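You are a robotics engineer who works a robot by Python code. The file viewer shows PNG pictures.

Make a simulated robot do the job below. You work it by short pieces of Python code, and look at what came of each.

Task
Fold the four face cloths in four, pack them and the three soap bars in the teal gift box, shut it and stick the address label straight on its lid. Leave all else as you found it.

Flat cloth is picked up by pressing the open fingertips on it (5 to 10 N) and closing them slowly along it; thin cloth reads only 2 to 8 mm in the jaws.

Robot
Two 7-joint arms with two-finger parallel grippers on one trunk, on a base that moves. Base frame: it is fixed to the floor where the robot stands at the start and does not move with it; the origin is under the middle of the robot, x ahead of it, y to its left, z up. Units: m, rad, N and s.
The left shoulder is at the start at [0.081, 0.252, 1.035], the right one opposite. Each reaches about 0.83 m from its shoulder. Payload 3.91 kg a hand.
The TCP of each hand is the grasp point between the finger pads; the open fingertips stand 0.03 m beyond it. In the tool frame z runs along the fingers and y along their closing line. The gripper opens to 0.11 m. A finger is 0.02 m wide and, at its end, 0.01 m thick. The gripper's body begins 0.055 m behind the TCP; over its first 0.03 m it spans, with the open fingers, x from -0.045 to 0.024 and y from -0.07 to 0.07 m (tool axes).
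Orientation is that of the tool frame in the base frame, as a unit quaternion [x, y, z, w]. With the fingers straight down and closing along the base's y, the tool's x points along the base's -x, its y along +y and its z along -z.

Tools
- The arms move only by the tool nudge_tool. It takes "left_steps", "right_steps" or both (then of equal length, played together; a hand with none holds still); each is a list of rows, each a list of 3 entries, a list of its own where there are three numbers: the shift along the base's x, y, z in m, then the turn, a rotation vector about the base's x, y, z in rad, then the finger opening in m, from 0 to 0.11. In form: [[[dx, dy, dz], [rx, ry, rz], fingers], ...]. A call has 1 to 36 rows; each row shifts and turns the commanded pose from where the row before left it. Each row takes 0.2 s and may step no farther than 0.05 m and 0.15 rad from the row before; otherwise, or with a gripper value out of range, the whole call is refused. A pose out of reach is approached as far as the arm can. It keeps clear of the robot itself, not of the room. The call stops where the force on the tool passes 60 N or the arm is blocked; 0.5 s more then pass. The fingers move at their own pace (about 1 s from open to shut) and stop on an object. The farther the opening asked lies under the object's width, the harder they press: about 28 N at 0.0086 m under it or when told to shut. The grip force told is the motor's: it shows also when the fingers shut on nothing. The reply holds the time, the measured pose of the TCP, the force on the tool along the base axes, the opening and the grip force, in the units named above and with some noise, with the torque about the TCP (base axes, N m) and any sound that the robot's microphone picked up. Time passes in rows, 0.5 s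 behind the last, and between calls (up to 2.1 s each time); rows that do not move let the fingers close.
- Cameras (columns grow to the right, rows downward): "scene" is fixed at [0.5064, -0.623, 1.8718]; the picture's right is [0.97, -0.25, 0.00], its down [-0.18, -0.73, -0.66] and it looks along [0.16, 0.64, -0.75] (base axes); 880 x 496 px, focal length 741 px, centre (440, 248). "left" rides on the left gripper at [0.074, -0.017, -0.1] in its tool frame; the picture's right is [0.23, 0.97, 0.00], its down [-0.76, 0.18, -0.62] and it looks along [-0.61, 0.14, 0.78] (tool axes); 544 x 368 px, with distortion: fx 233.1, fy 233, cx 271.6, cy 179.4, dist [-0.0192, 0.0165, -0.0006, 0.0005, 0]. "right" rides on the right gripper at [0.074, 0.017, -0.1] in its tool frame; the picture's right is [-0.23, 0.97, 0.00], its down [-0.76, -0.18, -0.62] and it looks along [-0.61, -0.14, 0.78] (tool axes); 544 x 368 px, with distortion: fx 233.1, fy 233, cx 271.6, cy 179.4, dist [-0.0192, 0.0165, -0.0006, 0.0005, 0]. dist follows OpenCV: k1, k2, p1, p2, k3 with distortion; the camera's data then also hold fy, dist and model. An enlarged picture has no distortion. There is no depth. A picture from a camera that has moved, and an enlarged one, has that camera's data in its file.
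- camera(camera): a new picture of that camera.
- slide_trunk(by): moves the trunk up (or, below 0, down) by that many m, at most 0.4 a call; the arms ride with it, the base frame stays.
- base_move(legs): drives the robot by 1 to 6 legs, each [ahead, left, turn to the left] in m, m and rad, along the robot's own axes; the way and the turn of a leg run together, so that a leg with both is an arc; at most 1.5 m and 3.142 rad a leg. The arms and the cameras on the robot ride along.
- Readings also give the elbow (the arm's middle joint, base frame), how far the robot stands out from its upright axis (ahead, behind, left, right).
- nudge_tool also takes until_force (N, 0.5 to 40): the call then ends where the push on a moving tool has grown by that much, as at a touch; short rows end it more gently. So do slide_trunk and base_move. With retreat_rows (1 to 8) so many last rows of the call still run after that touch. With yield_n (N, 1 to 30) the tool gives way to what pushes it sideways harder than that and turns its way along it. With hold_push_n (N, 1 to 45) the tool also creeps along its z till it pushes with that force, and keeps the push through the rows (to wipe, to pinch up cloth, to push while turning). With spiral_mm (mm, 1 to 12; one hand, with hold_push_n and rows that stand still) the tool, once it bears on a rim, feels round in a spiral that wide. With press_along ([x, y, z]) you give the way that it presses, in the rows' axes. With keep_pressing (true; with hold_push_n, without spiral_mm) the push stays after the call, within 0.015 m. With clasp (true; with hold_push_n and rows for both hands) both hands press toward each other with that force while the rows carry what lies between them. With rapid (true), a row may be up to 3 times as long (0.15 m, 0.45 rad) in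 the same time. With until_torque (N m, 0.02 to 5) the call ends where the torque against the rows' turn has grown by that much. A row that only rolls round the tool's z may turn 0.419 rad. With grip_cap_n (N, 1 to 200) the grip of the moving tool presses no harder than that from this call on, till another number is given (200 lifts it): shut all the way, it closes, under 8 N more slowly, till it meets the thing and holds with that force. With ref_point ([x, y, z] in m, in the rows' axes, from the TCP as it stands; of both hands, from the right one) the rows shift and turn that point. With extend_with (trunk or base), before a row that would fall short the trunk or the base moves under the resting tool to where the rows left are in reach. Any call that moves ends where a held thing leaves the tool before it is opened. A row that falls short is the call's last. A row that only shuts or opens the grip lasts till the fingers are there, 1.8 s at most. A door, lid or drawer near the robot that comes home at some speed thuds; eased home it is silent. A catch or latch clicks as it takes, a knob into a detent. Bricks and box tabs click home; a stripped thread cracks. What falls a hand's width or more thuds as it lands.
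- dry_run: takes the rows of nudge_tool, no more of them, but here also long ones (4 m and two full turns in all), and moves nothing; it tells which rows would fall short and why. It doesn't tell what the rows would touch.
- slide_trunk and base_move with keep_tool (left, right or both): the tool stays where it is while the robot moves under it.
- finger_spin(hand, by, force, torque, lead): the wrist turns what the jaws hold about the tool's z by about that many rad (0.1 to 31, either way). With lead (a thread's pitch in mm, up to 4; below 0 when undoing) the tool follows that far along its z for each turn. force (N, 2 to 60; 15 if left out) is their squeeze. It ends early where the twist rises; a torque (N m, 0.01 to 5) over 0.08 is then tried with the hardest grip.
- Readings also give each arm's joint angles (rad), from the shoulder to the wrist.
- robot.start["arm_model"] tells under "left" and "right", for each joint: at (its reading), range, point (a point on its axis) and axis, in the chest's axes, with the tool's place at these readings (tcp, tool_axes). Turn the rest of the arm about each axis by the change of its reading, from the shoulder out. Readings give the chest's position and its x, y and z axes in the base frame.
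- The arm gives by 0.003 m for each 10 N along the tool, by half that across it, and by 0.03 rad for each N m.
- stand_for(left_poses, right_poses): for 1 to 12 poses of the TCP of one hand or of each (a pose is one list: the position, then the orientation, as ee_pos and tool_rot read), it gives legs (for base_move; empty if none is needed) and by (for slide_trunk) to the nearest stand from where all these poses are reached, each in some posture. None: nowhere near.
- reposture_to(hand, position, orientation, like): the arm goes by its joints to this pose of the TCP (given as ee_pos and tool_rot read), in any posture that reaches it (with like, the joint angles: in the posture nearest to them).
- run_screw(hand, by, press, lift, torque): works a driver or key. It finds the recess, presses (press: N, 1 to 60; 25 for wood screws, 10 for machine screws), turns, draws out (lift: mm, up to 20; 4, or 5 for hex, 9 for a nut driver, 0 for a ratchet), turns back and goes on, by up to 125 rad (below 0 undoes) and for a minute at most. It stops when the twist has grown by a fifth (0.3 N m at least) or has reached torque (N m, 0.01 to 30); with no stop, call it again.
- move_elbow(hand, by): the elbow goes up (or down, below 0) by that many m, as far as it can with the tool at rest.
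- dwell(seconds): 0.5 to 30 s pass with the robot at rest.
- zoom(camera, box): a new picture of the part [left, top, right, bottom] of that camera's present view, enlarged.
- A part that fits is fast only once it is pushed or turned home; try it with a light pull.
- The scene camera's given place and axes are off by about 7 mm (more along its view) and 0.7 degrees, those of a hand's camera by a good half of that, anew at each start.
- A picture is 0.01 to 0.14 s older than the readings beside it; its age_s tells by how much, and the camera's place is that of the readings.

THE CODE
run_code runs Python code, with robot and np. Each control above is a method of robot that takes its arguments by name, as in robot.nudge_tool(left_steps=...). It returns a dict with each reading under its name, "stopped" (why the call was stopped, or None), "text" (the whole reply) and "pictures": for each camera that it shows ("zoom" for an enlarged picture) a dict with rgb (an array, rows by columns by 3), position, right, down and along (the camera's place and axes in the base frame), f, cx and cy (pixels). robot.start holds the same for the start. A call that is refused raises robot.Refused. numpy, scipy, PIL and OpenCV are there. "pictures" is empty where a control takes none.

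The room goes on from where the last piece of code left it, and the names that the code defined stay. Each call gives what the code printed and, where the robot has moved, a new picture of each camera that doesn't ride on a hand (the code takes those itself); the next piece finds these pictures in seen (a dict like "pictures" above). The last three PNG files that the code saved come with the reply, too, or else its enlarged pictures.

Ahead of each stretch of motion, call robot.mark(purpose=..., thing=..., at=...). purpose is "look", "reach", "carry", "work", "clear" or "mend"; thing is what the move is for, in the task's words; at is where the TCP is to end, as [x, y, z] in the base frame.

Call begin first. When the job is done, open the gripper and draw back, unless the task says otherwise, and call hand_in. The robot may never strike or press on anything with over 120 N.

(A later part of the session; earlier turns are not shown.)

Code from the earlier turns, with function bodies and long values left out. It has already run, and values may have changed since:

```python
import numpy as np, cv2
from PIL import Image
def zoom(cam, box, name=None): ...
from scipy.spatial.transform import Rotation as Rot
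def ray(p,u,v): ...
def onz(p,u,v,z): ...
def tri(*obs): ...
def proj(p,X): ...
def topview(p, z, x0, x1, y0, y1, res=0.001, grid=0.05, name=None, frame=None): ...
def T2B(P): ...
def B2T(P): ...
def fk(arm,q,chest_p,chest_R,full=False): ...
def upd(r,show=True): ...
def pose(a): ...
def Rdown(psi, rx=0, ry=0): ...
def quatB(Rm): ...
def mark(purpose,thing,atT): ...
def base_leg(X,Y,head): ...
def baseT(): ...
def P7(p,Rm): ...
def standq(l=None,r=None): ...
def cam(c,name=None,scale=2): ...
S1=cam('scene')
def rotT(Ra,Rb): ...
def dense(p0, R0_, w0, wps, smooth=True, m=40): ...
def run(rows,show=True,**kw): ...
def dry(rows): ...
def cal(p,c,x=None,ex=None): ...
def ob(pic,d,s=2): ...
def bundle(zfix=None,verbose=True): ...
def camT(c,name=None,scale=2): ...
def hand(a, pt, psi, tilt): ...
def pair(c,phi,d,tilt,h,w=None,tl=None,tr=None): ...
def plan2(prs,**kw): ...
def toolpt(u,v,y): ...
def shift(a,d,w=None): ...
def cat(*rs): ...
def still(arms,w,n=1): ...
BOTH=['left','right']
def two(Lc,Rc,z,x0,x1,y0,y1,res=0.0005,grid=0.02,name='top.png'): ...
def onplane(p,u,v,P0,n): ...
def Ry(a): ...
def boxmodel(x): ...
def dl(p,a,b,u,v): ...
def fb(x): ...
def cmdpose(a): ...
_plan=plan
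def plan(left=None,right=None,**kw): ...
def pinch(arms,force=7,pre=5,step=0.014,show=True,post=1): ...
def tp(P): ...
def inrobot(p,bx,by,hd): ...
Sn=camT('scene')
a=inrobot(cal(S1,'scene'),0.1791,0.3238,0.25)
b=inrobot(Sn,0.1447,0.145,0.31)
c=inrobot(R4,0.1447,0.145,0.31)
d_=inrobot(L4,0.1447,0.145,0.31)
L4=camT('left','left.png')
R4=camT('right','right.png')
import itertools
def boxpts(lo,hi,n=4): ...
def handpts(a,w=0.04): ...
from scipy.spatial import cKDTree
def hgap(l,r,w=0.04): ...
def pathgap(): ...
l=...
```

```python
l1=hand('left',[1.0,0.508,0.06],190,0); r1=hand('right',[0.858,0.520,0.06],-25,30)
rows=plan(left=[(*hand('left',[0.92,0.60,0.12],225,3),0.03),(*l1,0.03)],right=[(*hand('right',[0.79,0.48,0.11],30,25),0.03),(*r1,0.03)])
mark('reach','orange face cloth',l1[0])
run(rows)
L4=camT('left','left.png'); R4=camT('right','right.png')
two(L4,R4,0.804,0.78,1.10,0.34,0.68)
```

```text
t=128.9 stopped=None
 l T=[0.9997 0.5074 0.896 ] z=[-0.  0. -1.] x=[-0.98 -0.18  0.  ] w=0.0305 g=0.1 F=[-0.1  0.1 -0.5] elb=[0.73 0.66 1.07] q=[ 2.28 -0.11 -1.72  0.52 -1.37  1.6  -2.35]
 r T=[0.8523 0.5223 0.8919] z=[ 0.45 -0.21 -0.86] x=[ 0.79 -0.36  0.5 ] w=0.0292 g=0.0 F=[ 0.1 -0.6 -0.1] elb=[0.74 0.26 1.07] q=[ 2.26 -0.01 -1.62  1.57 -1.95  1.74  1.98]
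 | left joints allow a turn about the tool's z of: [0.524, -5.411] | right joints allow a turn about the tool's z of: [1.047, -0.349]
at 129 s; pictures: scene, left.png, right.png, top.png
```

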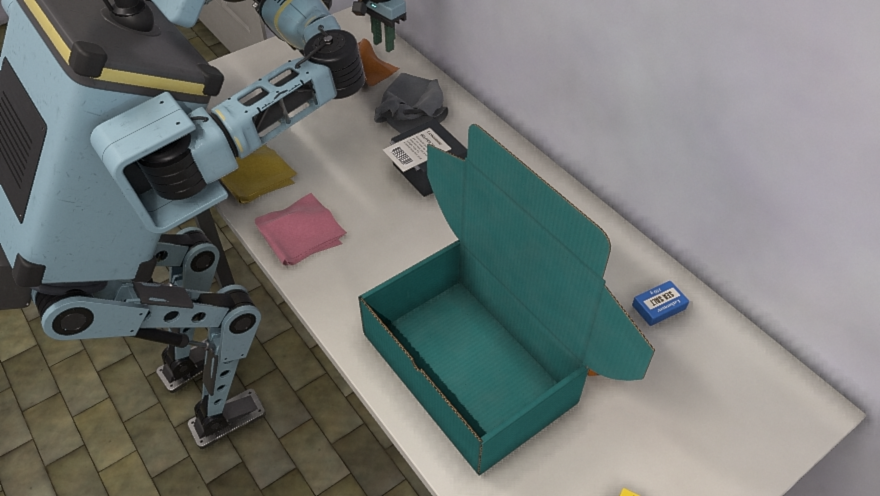

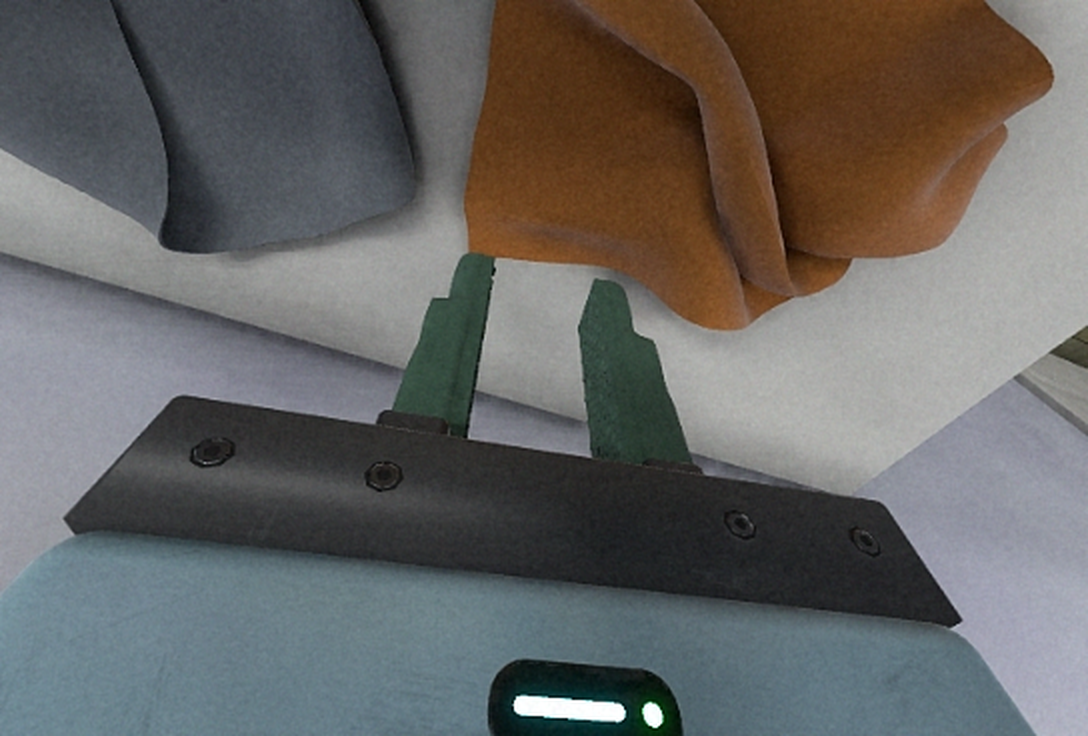

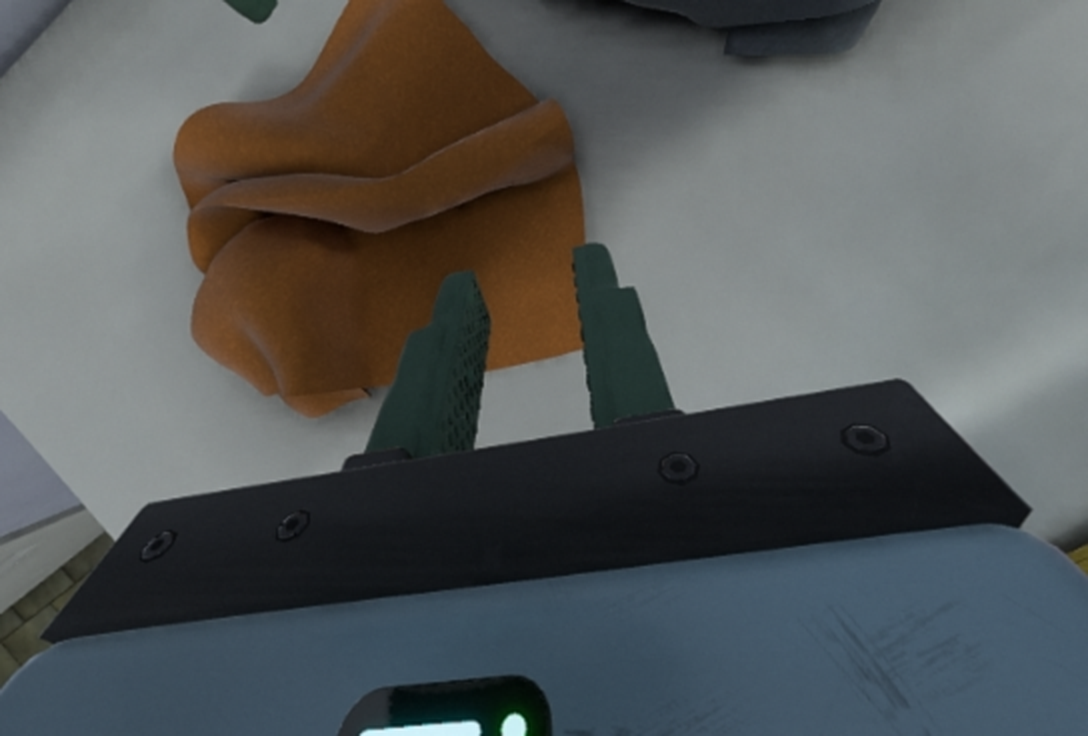

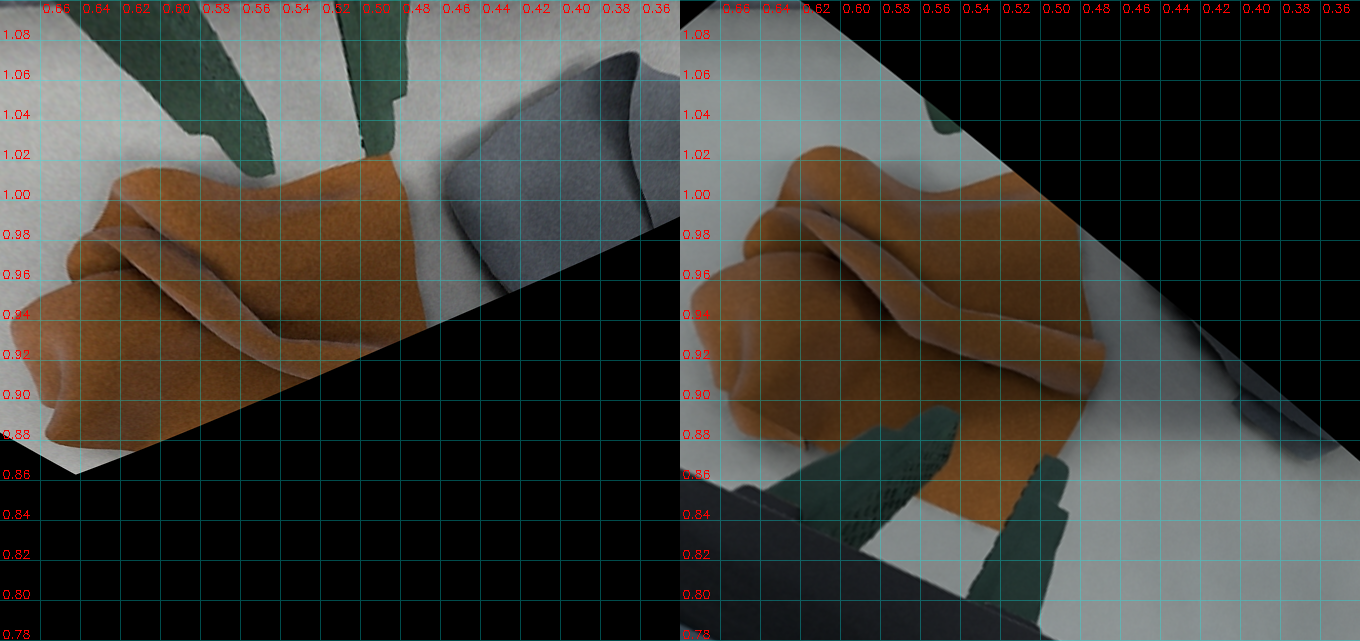

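```python
GL1,GR1=L4,R4
l1=hand('left',[0.998,0.5015,0.005],191,0); r1=hand('right',[0.858,0.525,0.005],-26,30)
mark('reach','orange face cloth',l1[0])
run(plan(left=[(*l1,0.03)],right=[(*r1,0.03)],step=0.018),show=False)
pinch(BOTH,force=7,step=0.0095,pre=6)
L4=camT('left','left.png'); R4=camT('right','right.png')
```

```text
t=137.8 stopped=None
 l T=[0.998  0.5011 0.8369] z=[ 0. -0. -1.] x=[-0.98 -0.19 -0.  ] w=0.0030 g=3.4 F=[-1.5  0.1  6.2] elb=[0.74 0.66 1.04] q=[ 2.19 -0.1  -1.74  0.55 -1.4   1.5  -2.31]
 r T=[0.8511 0.5284 0.8311] z=[ 0.46 -0.22 -0.86] x=[ 0.77 -0.38  0.5 ] w=0.0027 g=4.5 F=[ 0.6 -0.8  7.1] elb=[0.74 0.26 1.03] q=[ 2.16 -0.04 -1.7   1.54 -2.04  1.68  2.04]
 | left joints allow a turn about the tool's z of: [0.698, -5.236] | right joints allow a turn about the tool's z of: [1.222, -0.524]
at 138 s; pictures: scene, left.png, right.png
```

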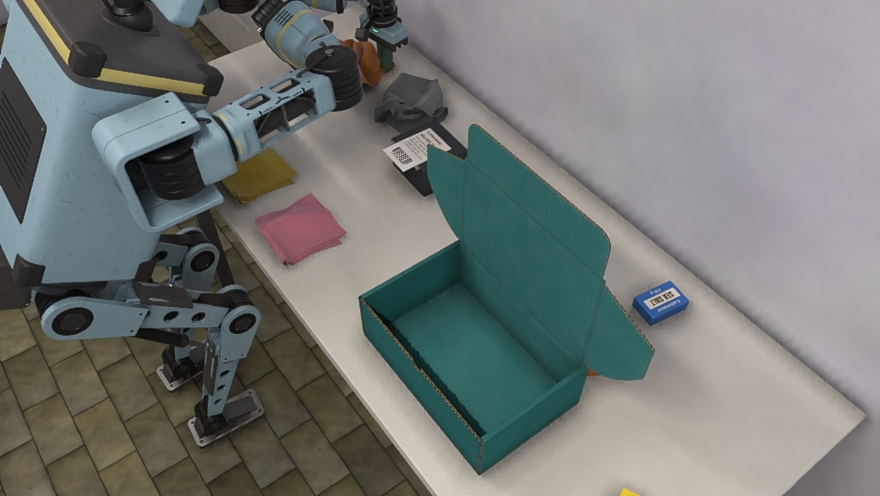

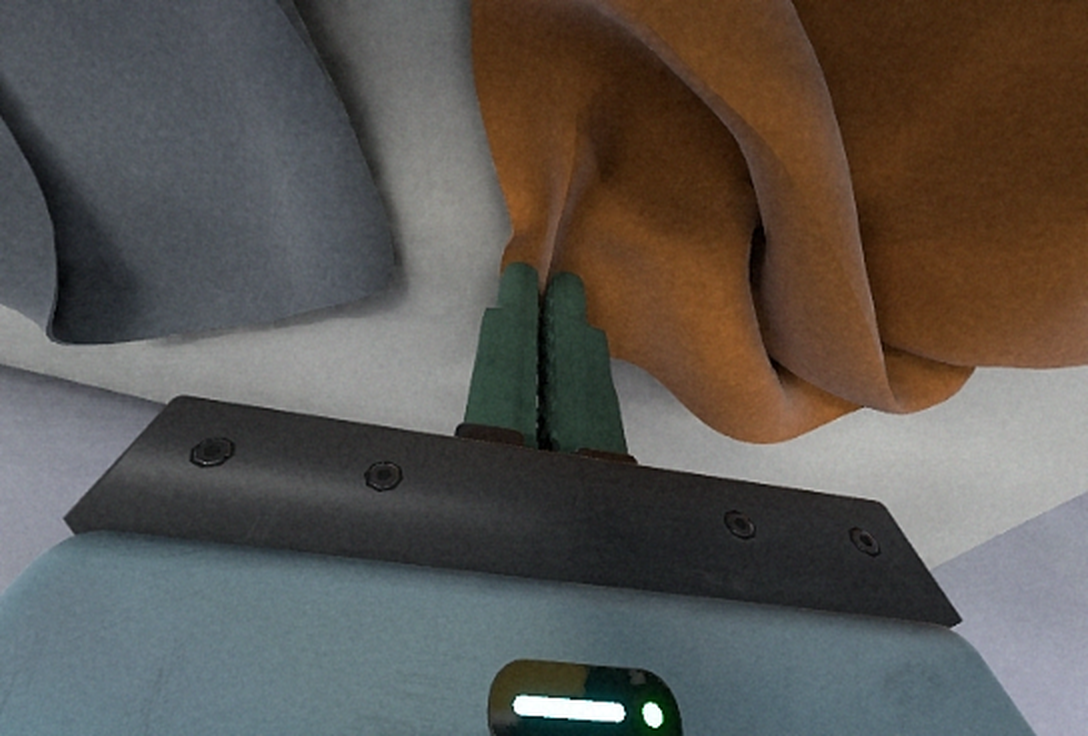

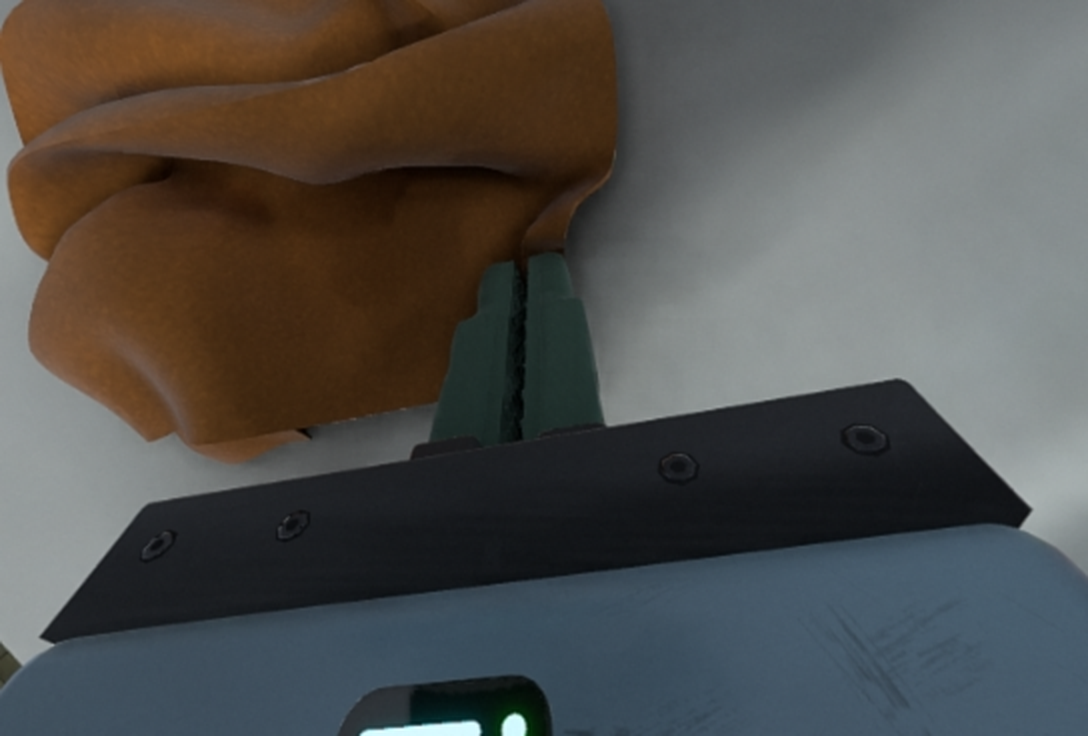

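```python
def lifts(phi,c,d=0.109,h=0.262,tl=0,tr=8):
    l,r=pair(c,phi,d,0,h,0,tl,tr)
    Lw=[(*hand('left',[0.997,0.503,0.014],191,0),0),(*hand('left',[0.985,0.55,0.10],186+phi*0.3,0),0),l]
    Rw=[(*hand('right',[0.857,0.527,0.014],-26,30),0),(*hand('right',[0.815,0.56,0.10],-14+phi*0.3,22),0),r]
    return Lw,Rw
for phi,c in((0,(0.86,0.65)),(20,(0.85,0.64))):
    Lw,Rw=lifts(phi,c); nrm=np.array([-np.sin(np.radians(phi)),np.cos(np.radians(phi))])
    for s_,h in((-0.14,0.11),(-0.04,0.01)):
        l,r=pair(np.array(c)+s_*nrm,phi,0.113,0,h,0,0,8); Lw.append(l);Rw.append(r)
    dry(plan(left=Lw,right=Rw,step=0.03)); print(pathgap())
```

```text
DRY 23 rows: right hand would fall short: row 8, 9, 10, 11 (row 8: the arm would meet the robot's body; short by 0.013 m and 0.017 rad; the last pose is in reach with the trunk moved by 0.1 m; with extend_with the robot looks for a place from which the rows are in reach)
0.018
DRY 24 rows: every row is in reach
0.018
at 138 s; pictures: scene
```

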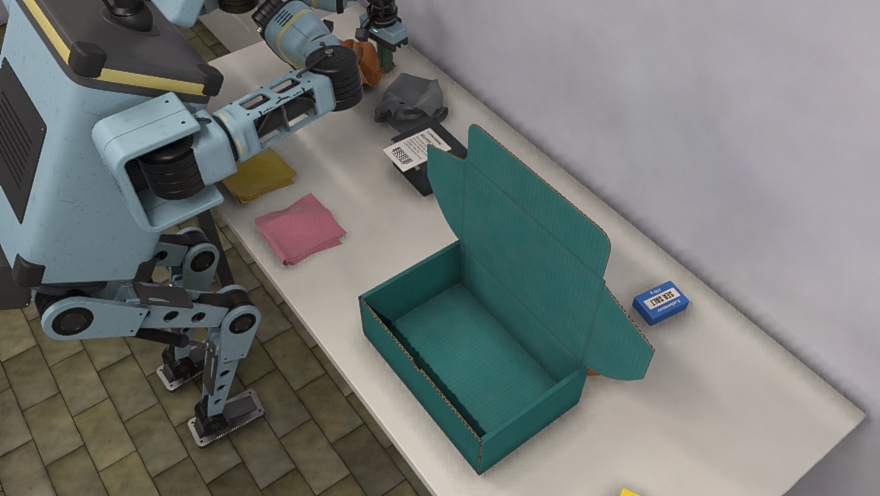

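```python
Lw,Rw=lifts(20,(0.85,0.64),tr=10)
mark('work','orange face cloth',Lw[-1][0])
run(plan(left=Lw,right=Rw,step=0.022),grip_cap_n=28)
L4=camT('left','left.png'); R4=camT('right','right.png'); z=zoom('scene',[220,0,420,130],'z1.png')
```

```text
t=141.4 stopped=None
 l T=[0.9529 0.6773 1.0975] z=[-0.01 -0.   -1.  ] x=[-0.94 -0.35  0.01] w=0.0030 g=2.9 F=[-1.9 -1.2 -0.3] elb=[0.7  0.81 1.17] q=[ 2.61  0.35 -1.62  0.89 -1.29  1.92 -2.2 ]
 r T=[0.752  0.6032 1.0935] z=[ 0.16  0.05 -0.99] x=[0.93 0.34 0.17] w=0.0027 g=4.4 F=[ 2.3  0.6 -0.1] elb=[0.7  0.3  1.18] q=[ 2.59 -0.16 -1.27  1.31 -1.37  1.83  1.19]
 | left joints allow a turn about the tool's z of: [0.698, -5.411] | right joints allow a turn about the tool's z of: [1.92, -1.571]
at 142 s; pictures: scene, left.png, right.png, z1.png
```

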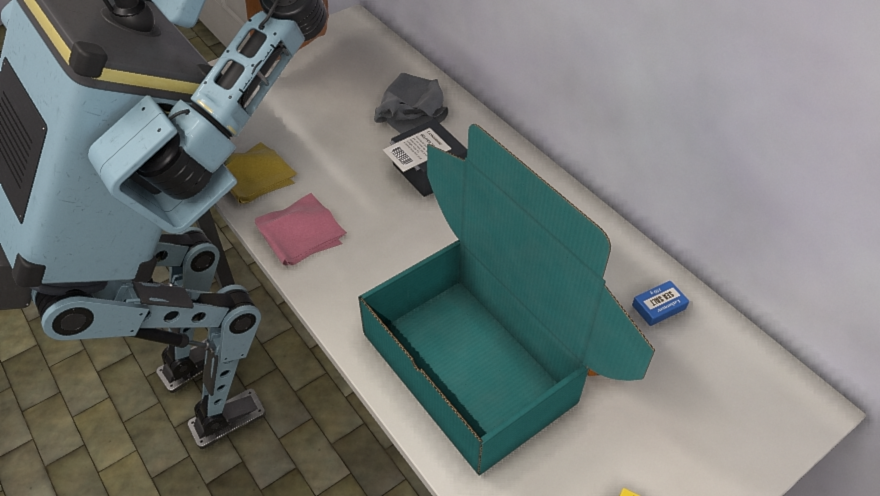

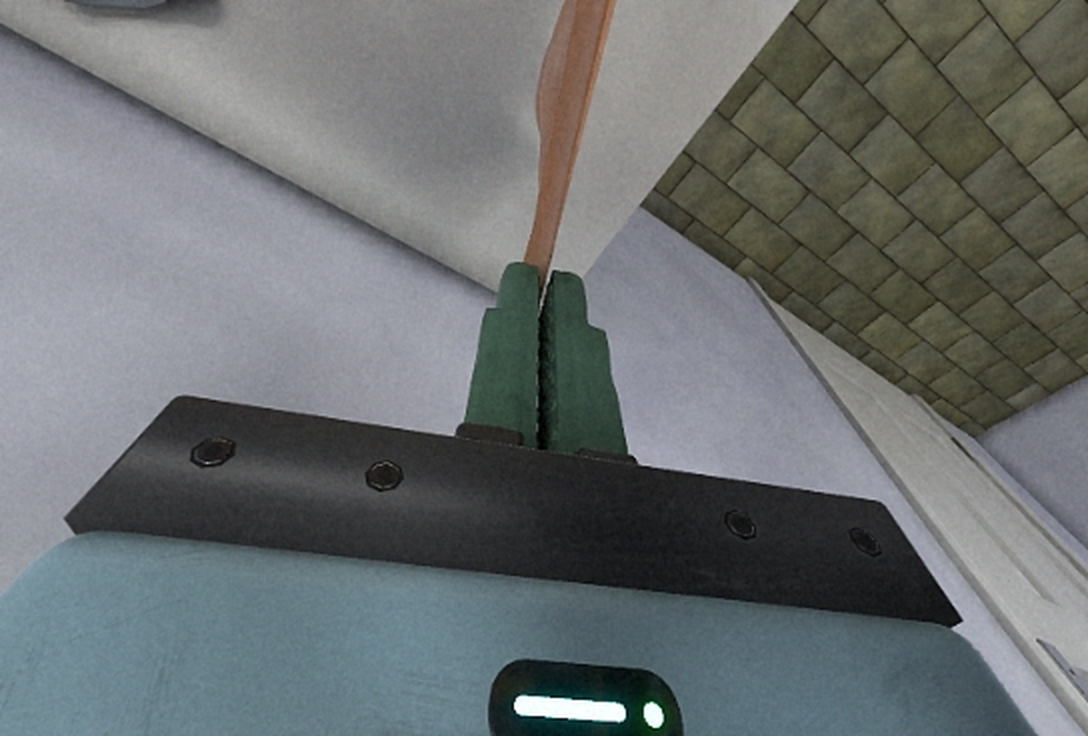

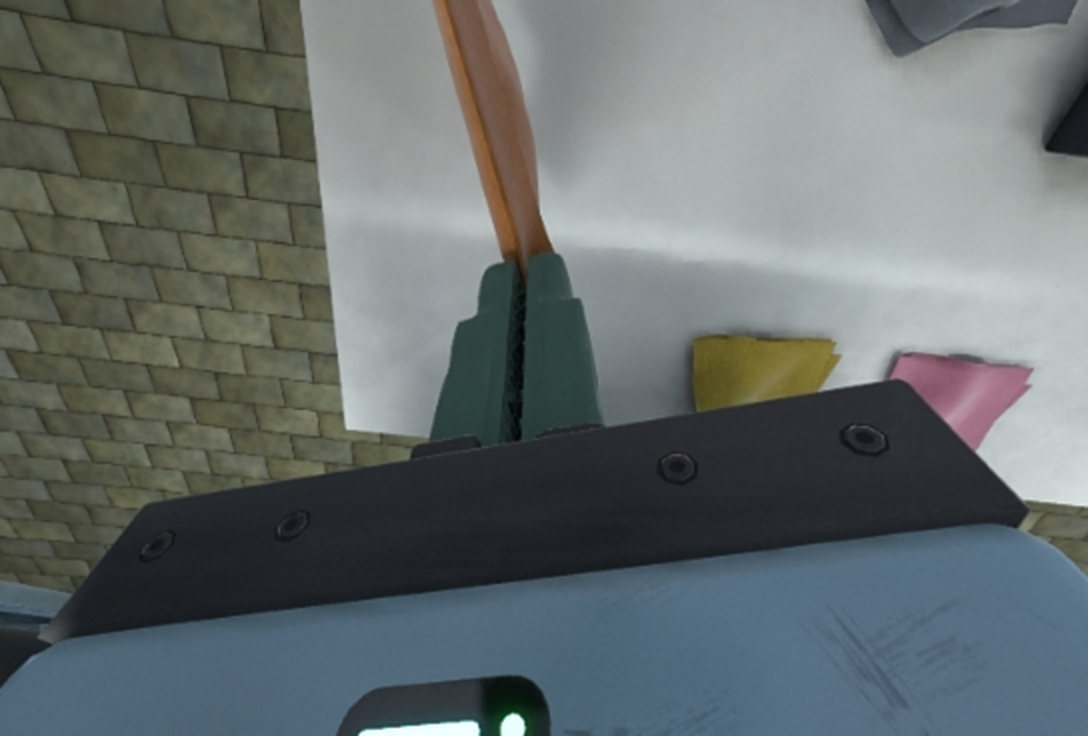

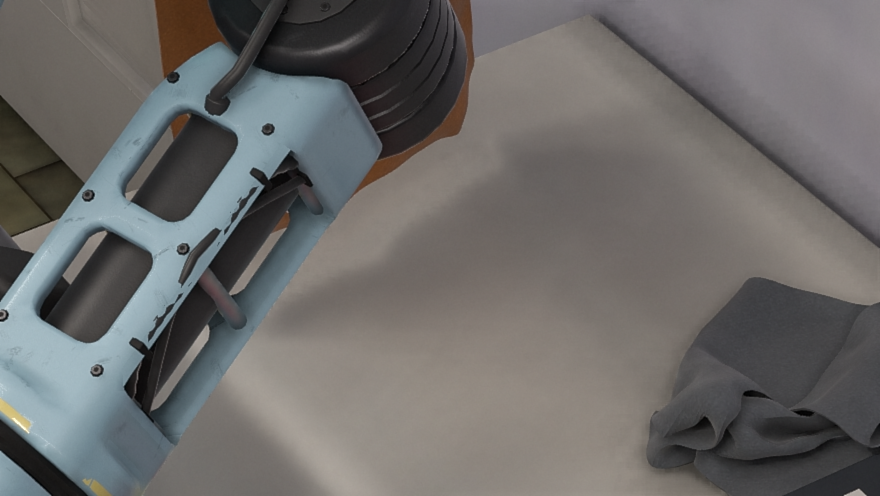

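```python
zc=cal(z,'scene'); phi=20; u_=np.array([np.cos(np.radians(phi)),np.sin(np.radians(phi)),0]); n_=np.array([-u_[1],u_[0],0])
c0=np.array([0.85,0.64,0])
for u,v in((462,135),(400,170),(356,195),(476,60),(278,231),(160,75),(157,5)):
    P=onplane(zc,u,v,c0,n_); print((u,v),round((P-c0)@u_,3),round(P[2]-0.8,3))
a=zoom('left',[200,0,350,150]); b=zoom('right',[180,0,330,150]); 
Image.fromarray(np.hstack([a['rgb'],b['rgb']])).resize((1632,552),Image.LANCZOS).save('z1.png')
```

```text
(462, 135) 0.086 0.035
(400, 170) 0.027 0.042
(356, 195) -0.014 0.047
(476, 60) 0.108 0.077
(278, 231) -0.082 0.061
(160, 75) -0.144 0.2
(157, 5) -0.136 0.238
at 144 s; pictures: z1.png
```

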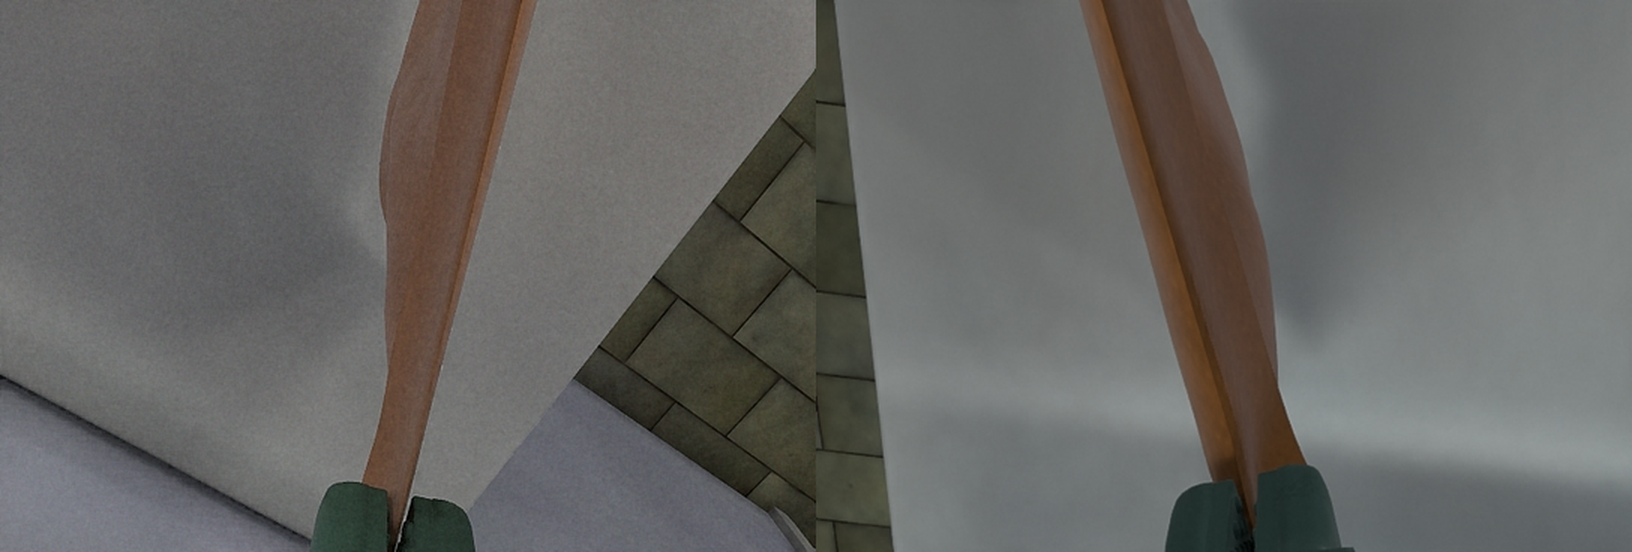

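```python
def zp(s_,h,d=0.1075,w=0,du=0): return pair((c0+s_*n_+du*u_)[:2],phi,d,0,h,w,0,10)
prs=[zp(-0.008,0.226),zp(-0.04,0.200),zp(-0.09,0.153),zp(-0.14,0.108)]
mark('work','orange face cloth',prs[-1][0][0])
run(plan2(prs,step=0.016))
L4=camT('left','left.png'); R4=camT('right','right.png')
def fr(P): return c0+P[:,[0]]*u_+P[:,[1]]*n_+P[:,[2]]*np.array([0,0,1.])
def twof(z,x0,x1,y0,y1,res=0.0005,grid=0.02):
    a=topview(L4,z,x0,x1,y0,y1,res=res,grid=grid,frame=fr); b=topview(R4,z,x0,x1,y0,y1,res=res,grid=grid,frame=fr)
    Image.fromarray(np.hstack([a,b])).save('top.png')
twof(0.803,-0.17,0.17,-0.2,0.06)
```

```text
t=147.0 stopped=None
 l T=[0.998  0.5457 0.9433] z=[ 0.01 -0.   -1.  ] x=[-0.94 -0.34 -0.01] w=0.0030 g=3.5 F=[-0.   0.2 -0.4] elb=[0.74 0.71 1.1 ] q=[ 2.36  0.03 -1.68  0.68 -1.36  1.65 -2.15]
 r T=[0.8009 0.4734 0.9407] z=[ 0.17  0.06 -0.98] x=[0.92 0.34 0.18] w=0.0027 g=4.1 F=[-0.1  0.   0. ] elb=[0.73 0.16 1.08] q=[ 2.29  0.28 -1.44  1.81 -1.57  1.64  1.18]
 | left joints allow a turn about the tool's z of: [0.873, -5.236] | right joints allow a turn about the tool's z of: [1.745, -4.189]
at 147 s; pictures: scene, left.png, right.png, top.png
```

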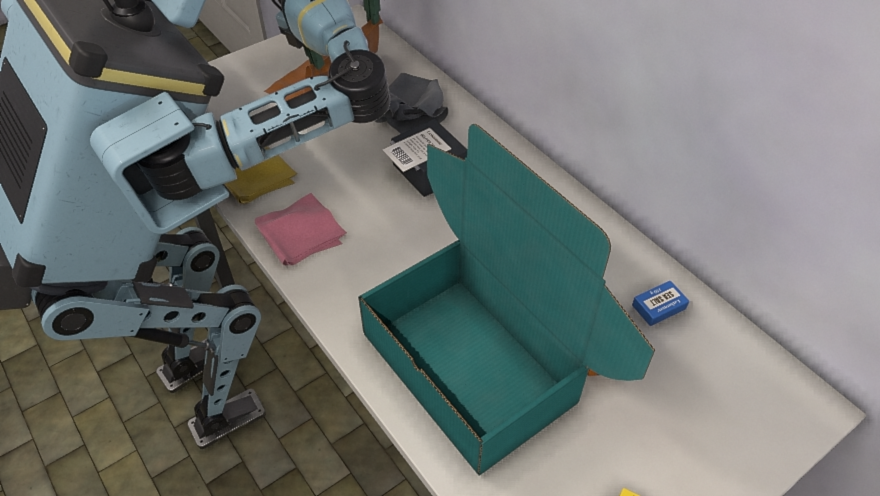

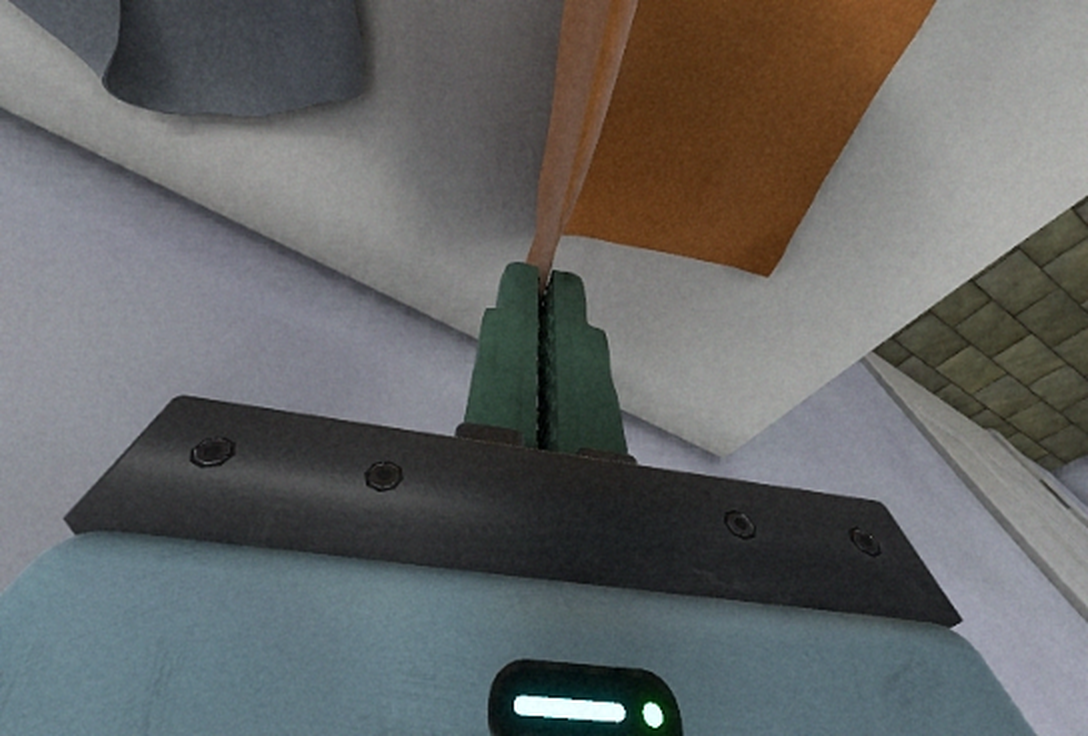

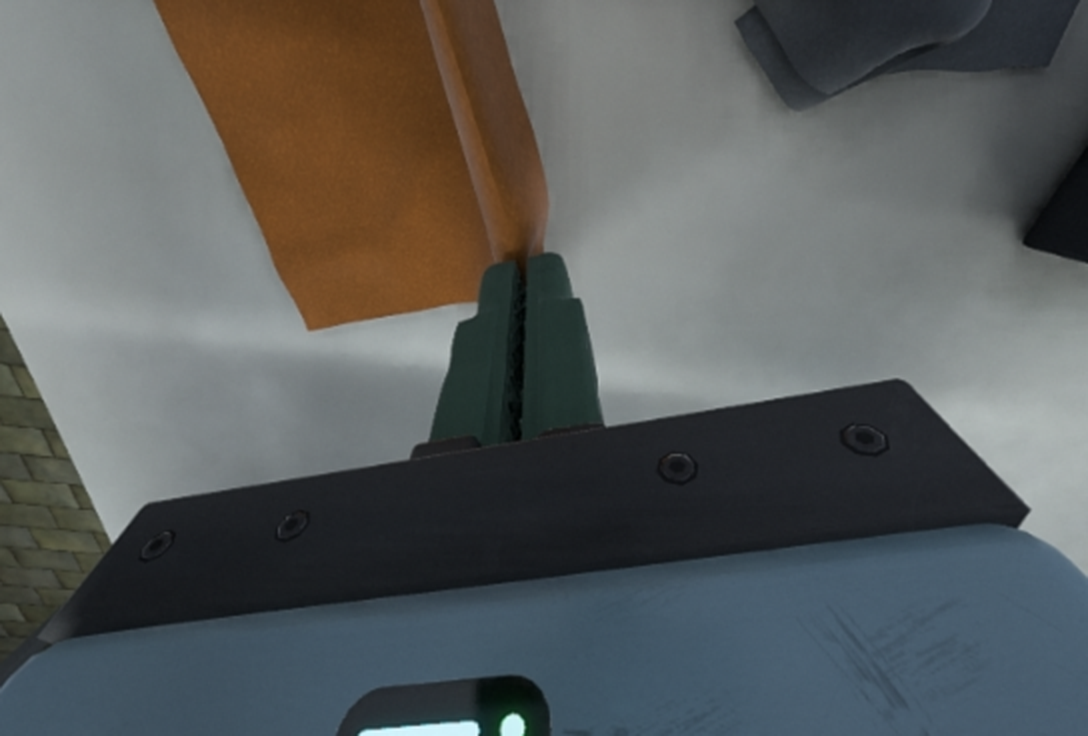

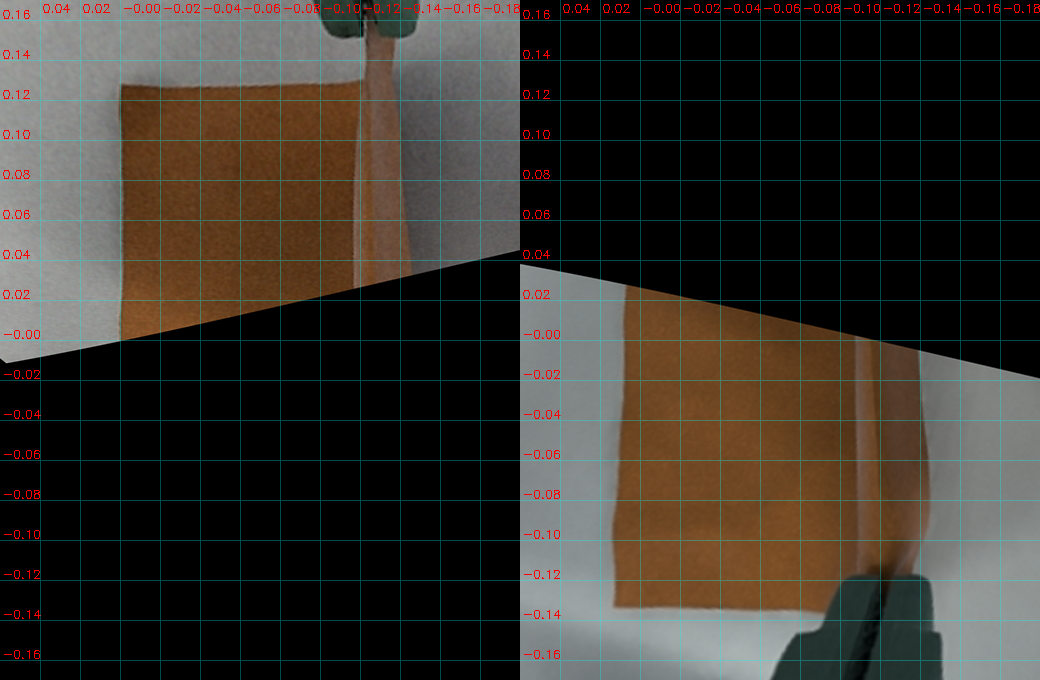

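```python
def zp2(s_,h,k,w=0,d=0.1078,sk=0.0125):
    l=hand('left',[*(c0+s_*n_+d*u_)[:2],h],phi+180-3*k,0); r=hand('right',[*(c0+(s_+sk*k)*n_-d*u_)[:2],h],phi-3*k,10)
    return (*l,w),(*r,w)
prs=[zp2(-0.115,0.102,0.25),zp2(-0.085,0.085,0.55),zp2(-0.058,0.055,0.85),zp2(-0.044,0.028,1),zp2(-0.040,0.013,1)]
mark('work','orange face cloth',prs[-1][0][0])
run(plan2(prs,step=0.015))
L4=camT('left','left.png'); R4=camT('right','right.png')
twof(0.805,-0.17,0.17,-0.2,0.06)
```

```text
t=149.7 stopped=None
 l T=[0.9657 0.6397 0.8496] z=[-0.01  0.01 -1.  ] x=[-0.96 -0.3   0.  ] w=0.0030 g=3.5 F=[ 0.   0.3 -0.1] elb=[0.72 0.83 1.06] q=[ 2.26  0.4  -1.75  1.18 -1.43  1.48 -2.08]
 r T=[0.7626 0.5791 0.8451] z=[ 0.17  0.05 -0.98] x=[0.94 0.29 0.17] w=0.0027 g=4.2 F=[0.4 0.1 0.2] elb=[0.74 0.26 1.04] q=[ 2.17 -0.03 -1.6   1.67 -1.73  1.52  1.4 ]
 | left joints allow a turn about the tool's z of: [0.873, -5.236] | right joints allow a turn about the tool's z of: [1.571, -4.363]
at 150 s; pictures: scene, left.png, right.png, top.png
```

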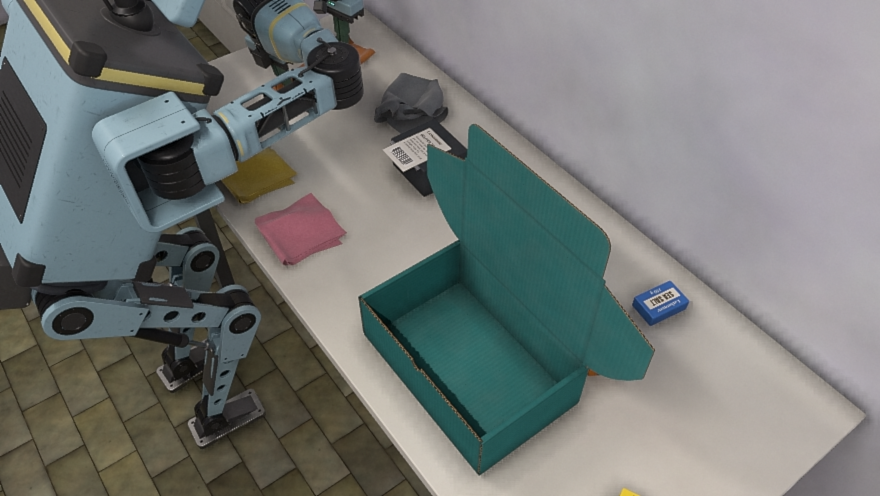

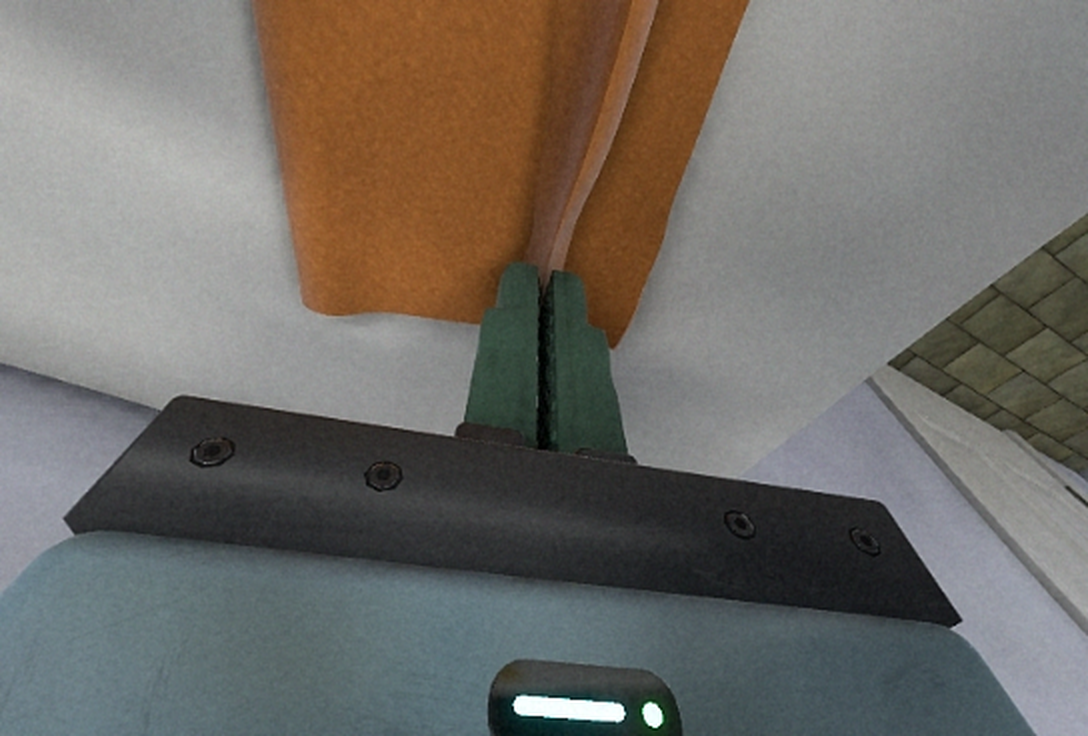

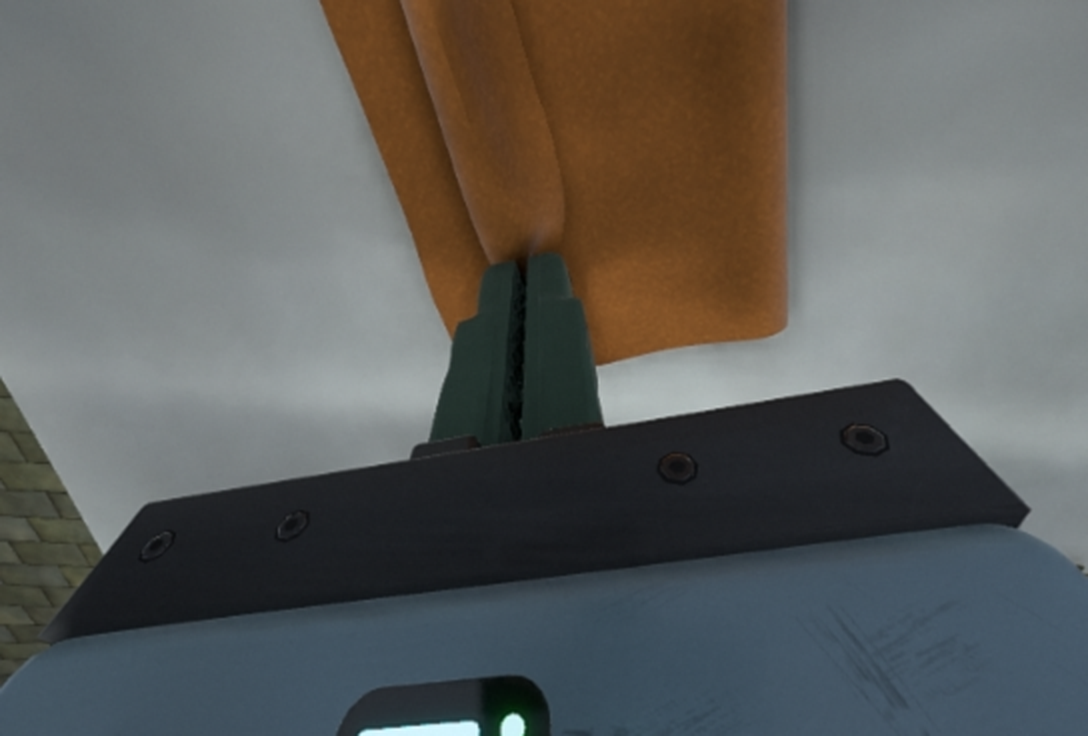

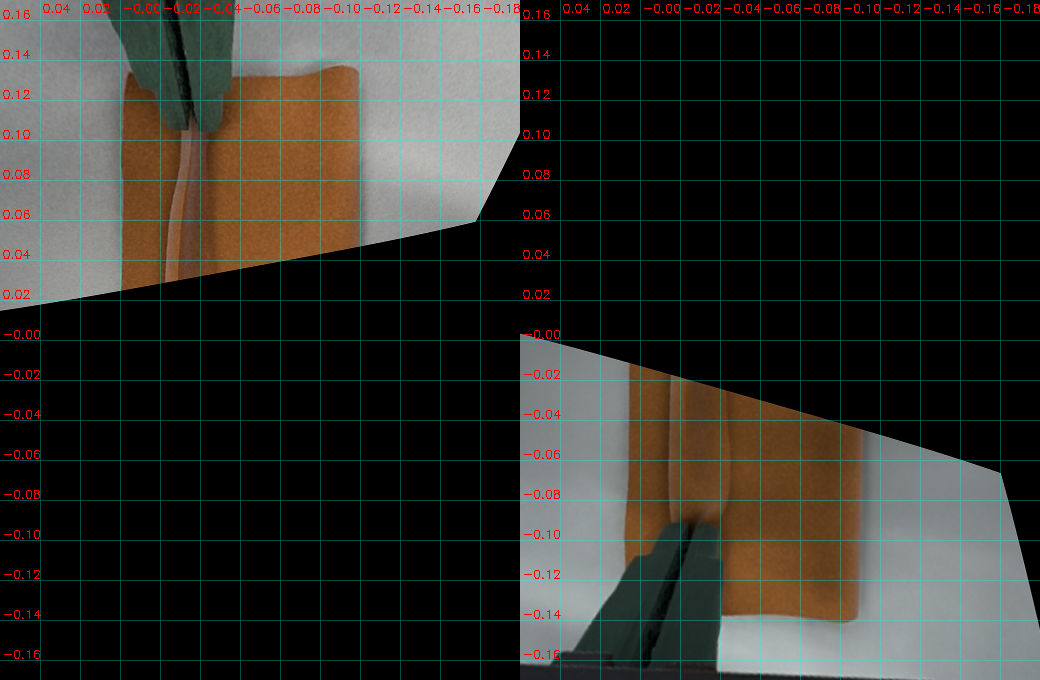

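```python
prs1=[zp2(-0.026,0.02,1,0.036),zp2(-0.012,0.04,1,0.04),zp2(-0.012,0.06,1,0.04)]
cm=(c0-0.06*n_)[:2]
prs2=[pair(cm,65,0.10,14,0.07,0.04),pair(cm,108,0.053,25,0.042,0.04)]
dry(plan2(prs1+prs2)); print(pathgap())
mark('clear','orange face cloth',prs1[-1][0][0])
run(still(BOTH,0.016),show=False)
run(plan2(prs1,step=0.015),show=False)
mark('reach','orange face cloth',prs2[-1][0][0])
run(plan2(prs2))
L4=camT('left','left.png'); R4=camT('right','right.png')
twof(0.806,-0.17,0.17,-0.2,0.06)
```

```text
DRY 16 rows: every row is in reach
0.018
t=155.3 stopped=None
 l T=[0.8522 0.6375 0.8796] z=[ 0.14 -0.41 -0.9 ] x=[ 0.28 -0.86  0.43] w=0.0400 g=0.0 F=[ 0.5 -0.7 -0.5] elb=[0.64 0.96 1.08] q=[ 2.35  0.87 -1.77  1.91 -1.36  1.05 -0.26]
 r T=[0.8874 0.5294 0.874 ] z=[-0.12  0.4  -0.91] x=[-0.28  0.86  0.42] w=0.0386 g=0.1 F=[-0.1 -0.2  0.1] elb=[0.74 0.2  1.  ] q=[ 2.05  0.15 -1.35  1.25 -1.44  1.42 -0.81]
 | left joints allow a turn about the tool's z of: [2.618, -3.316] | right joints allow a turn about the tool's z of: [3.84, -2.094]
at 155 s; pictures: scene, left.png, right.png, top.png
```

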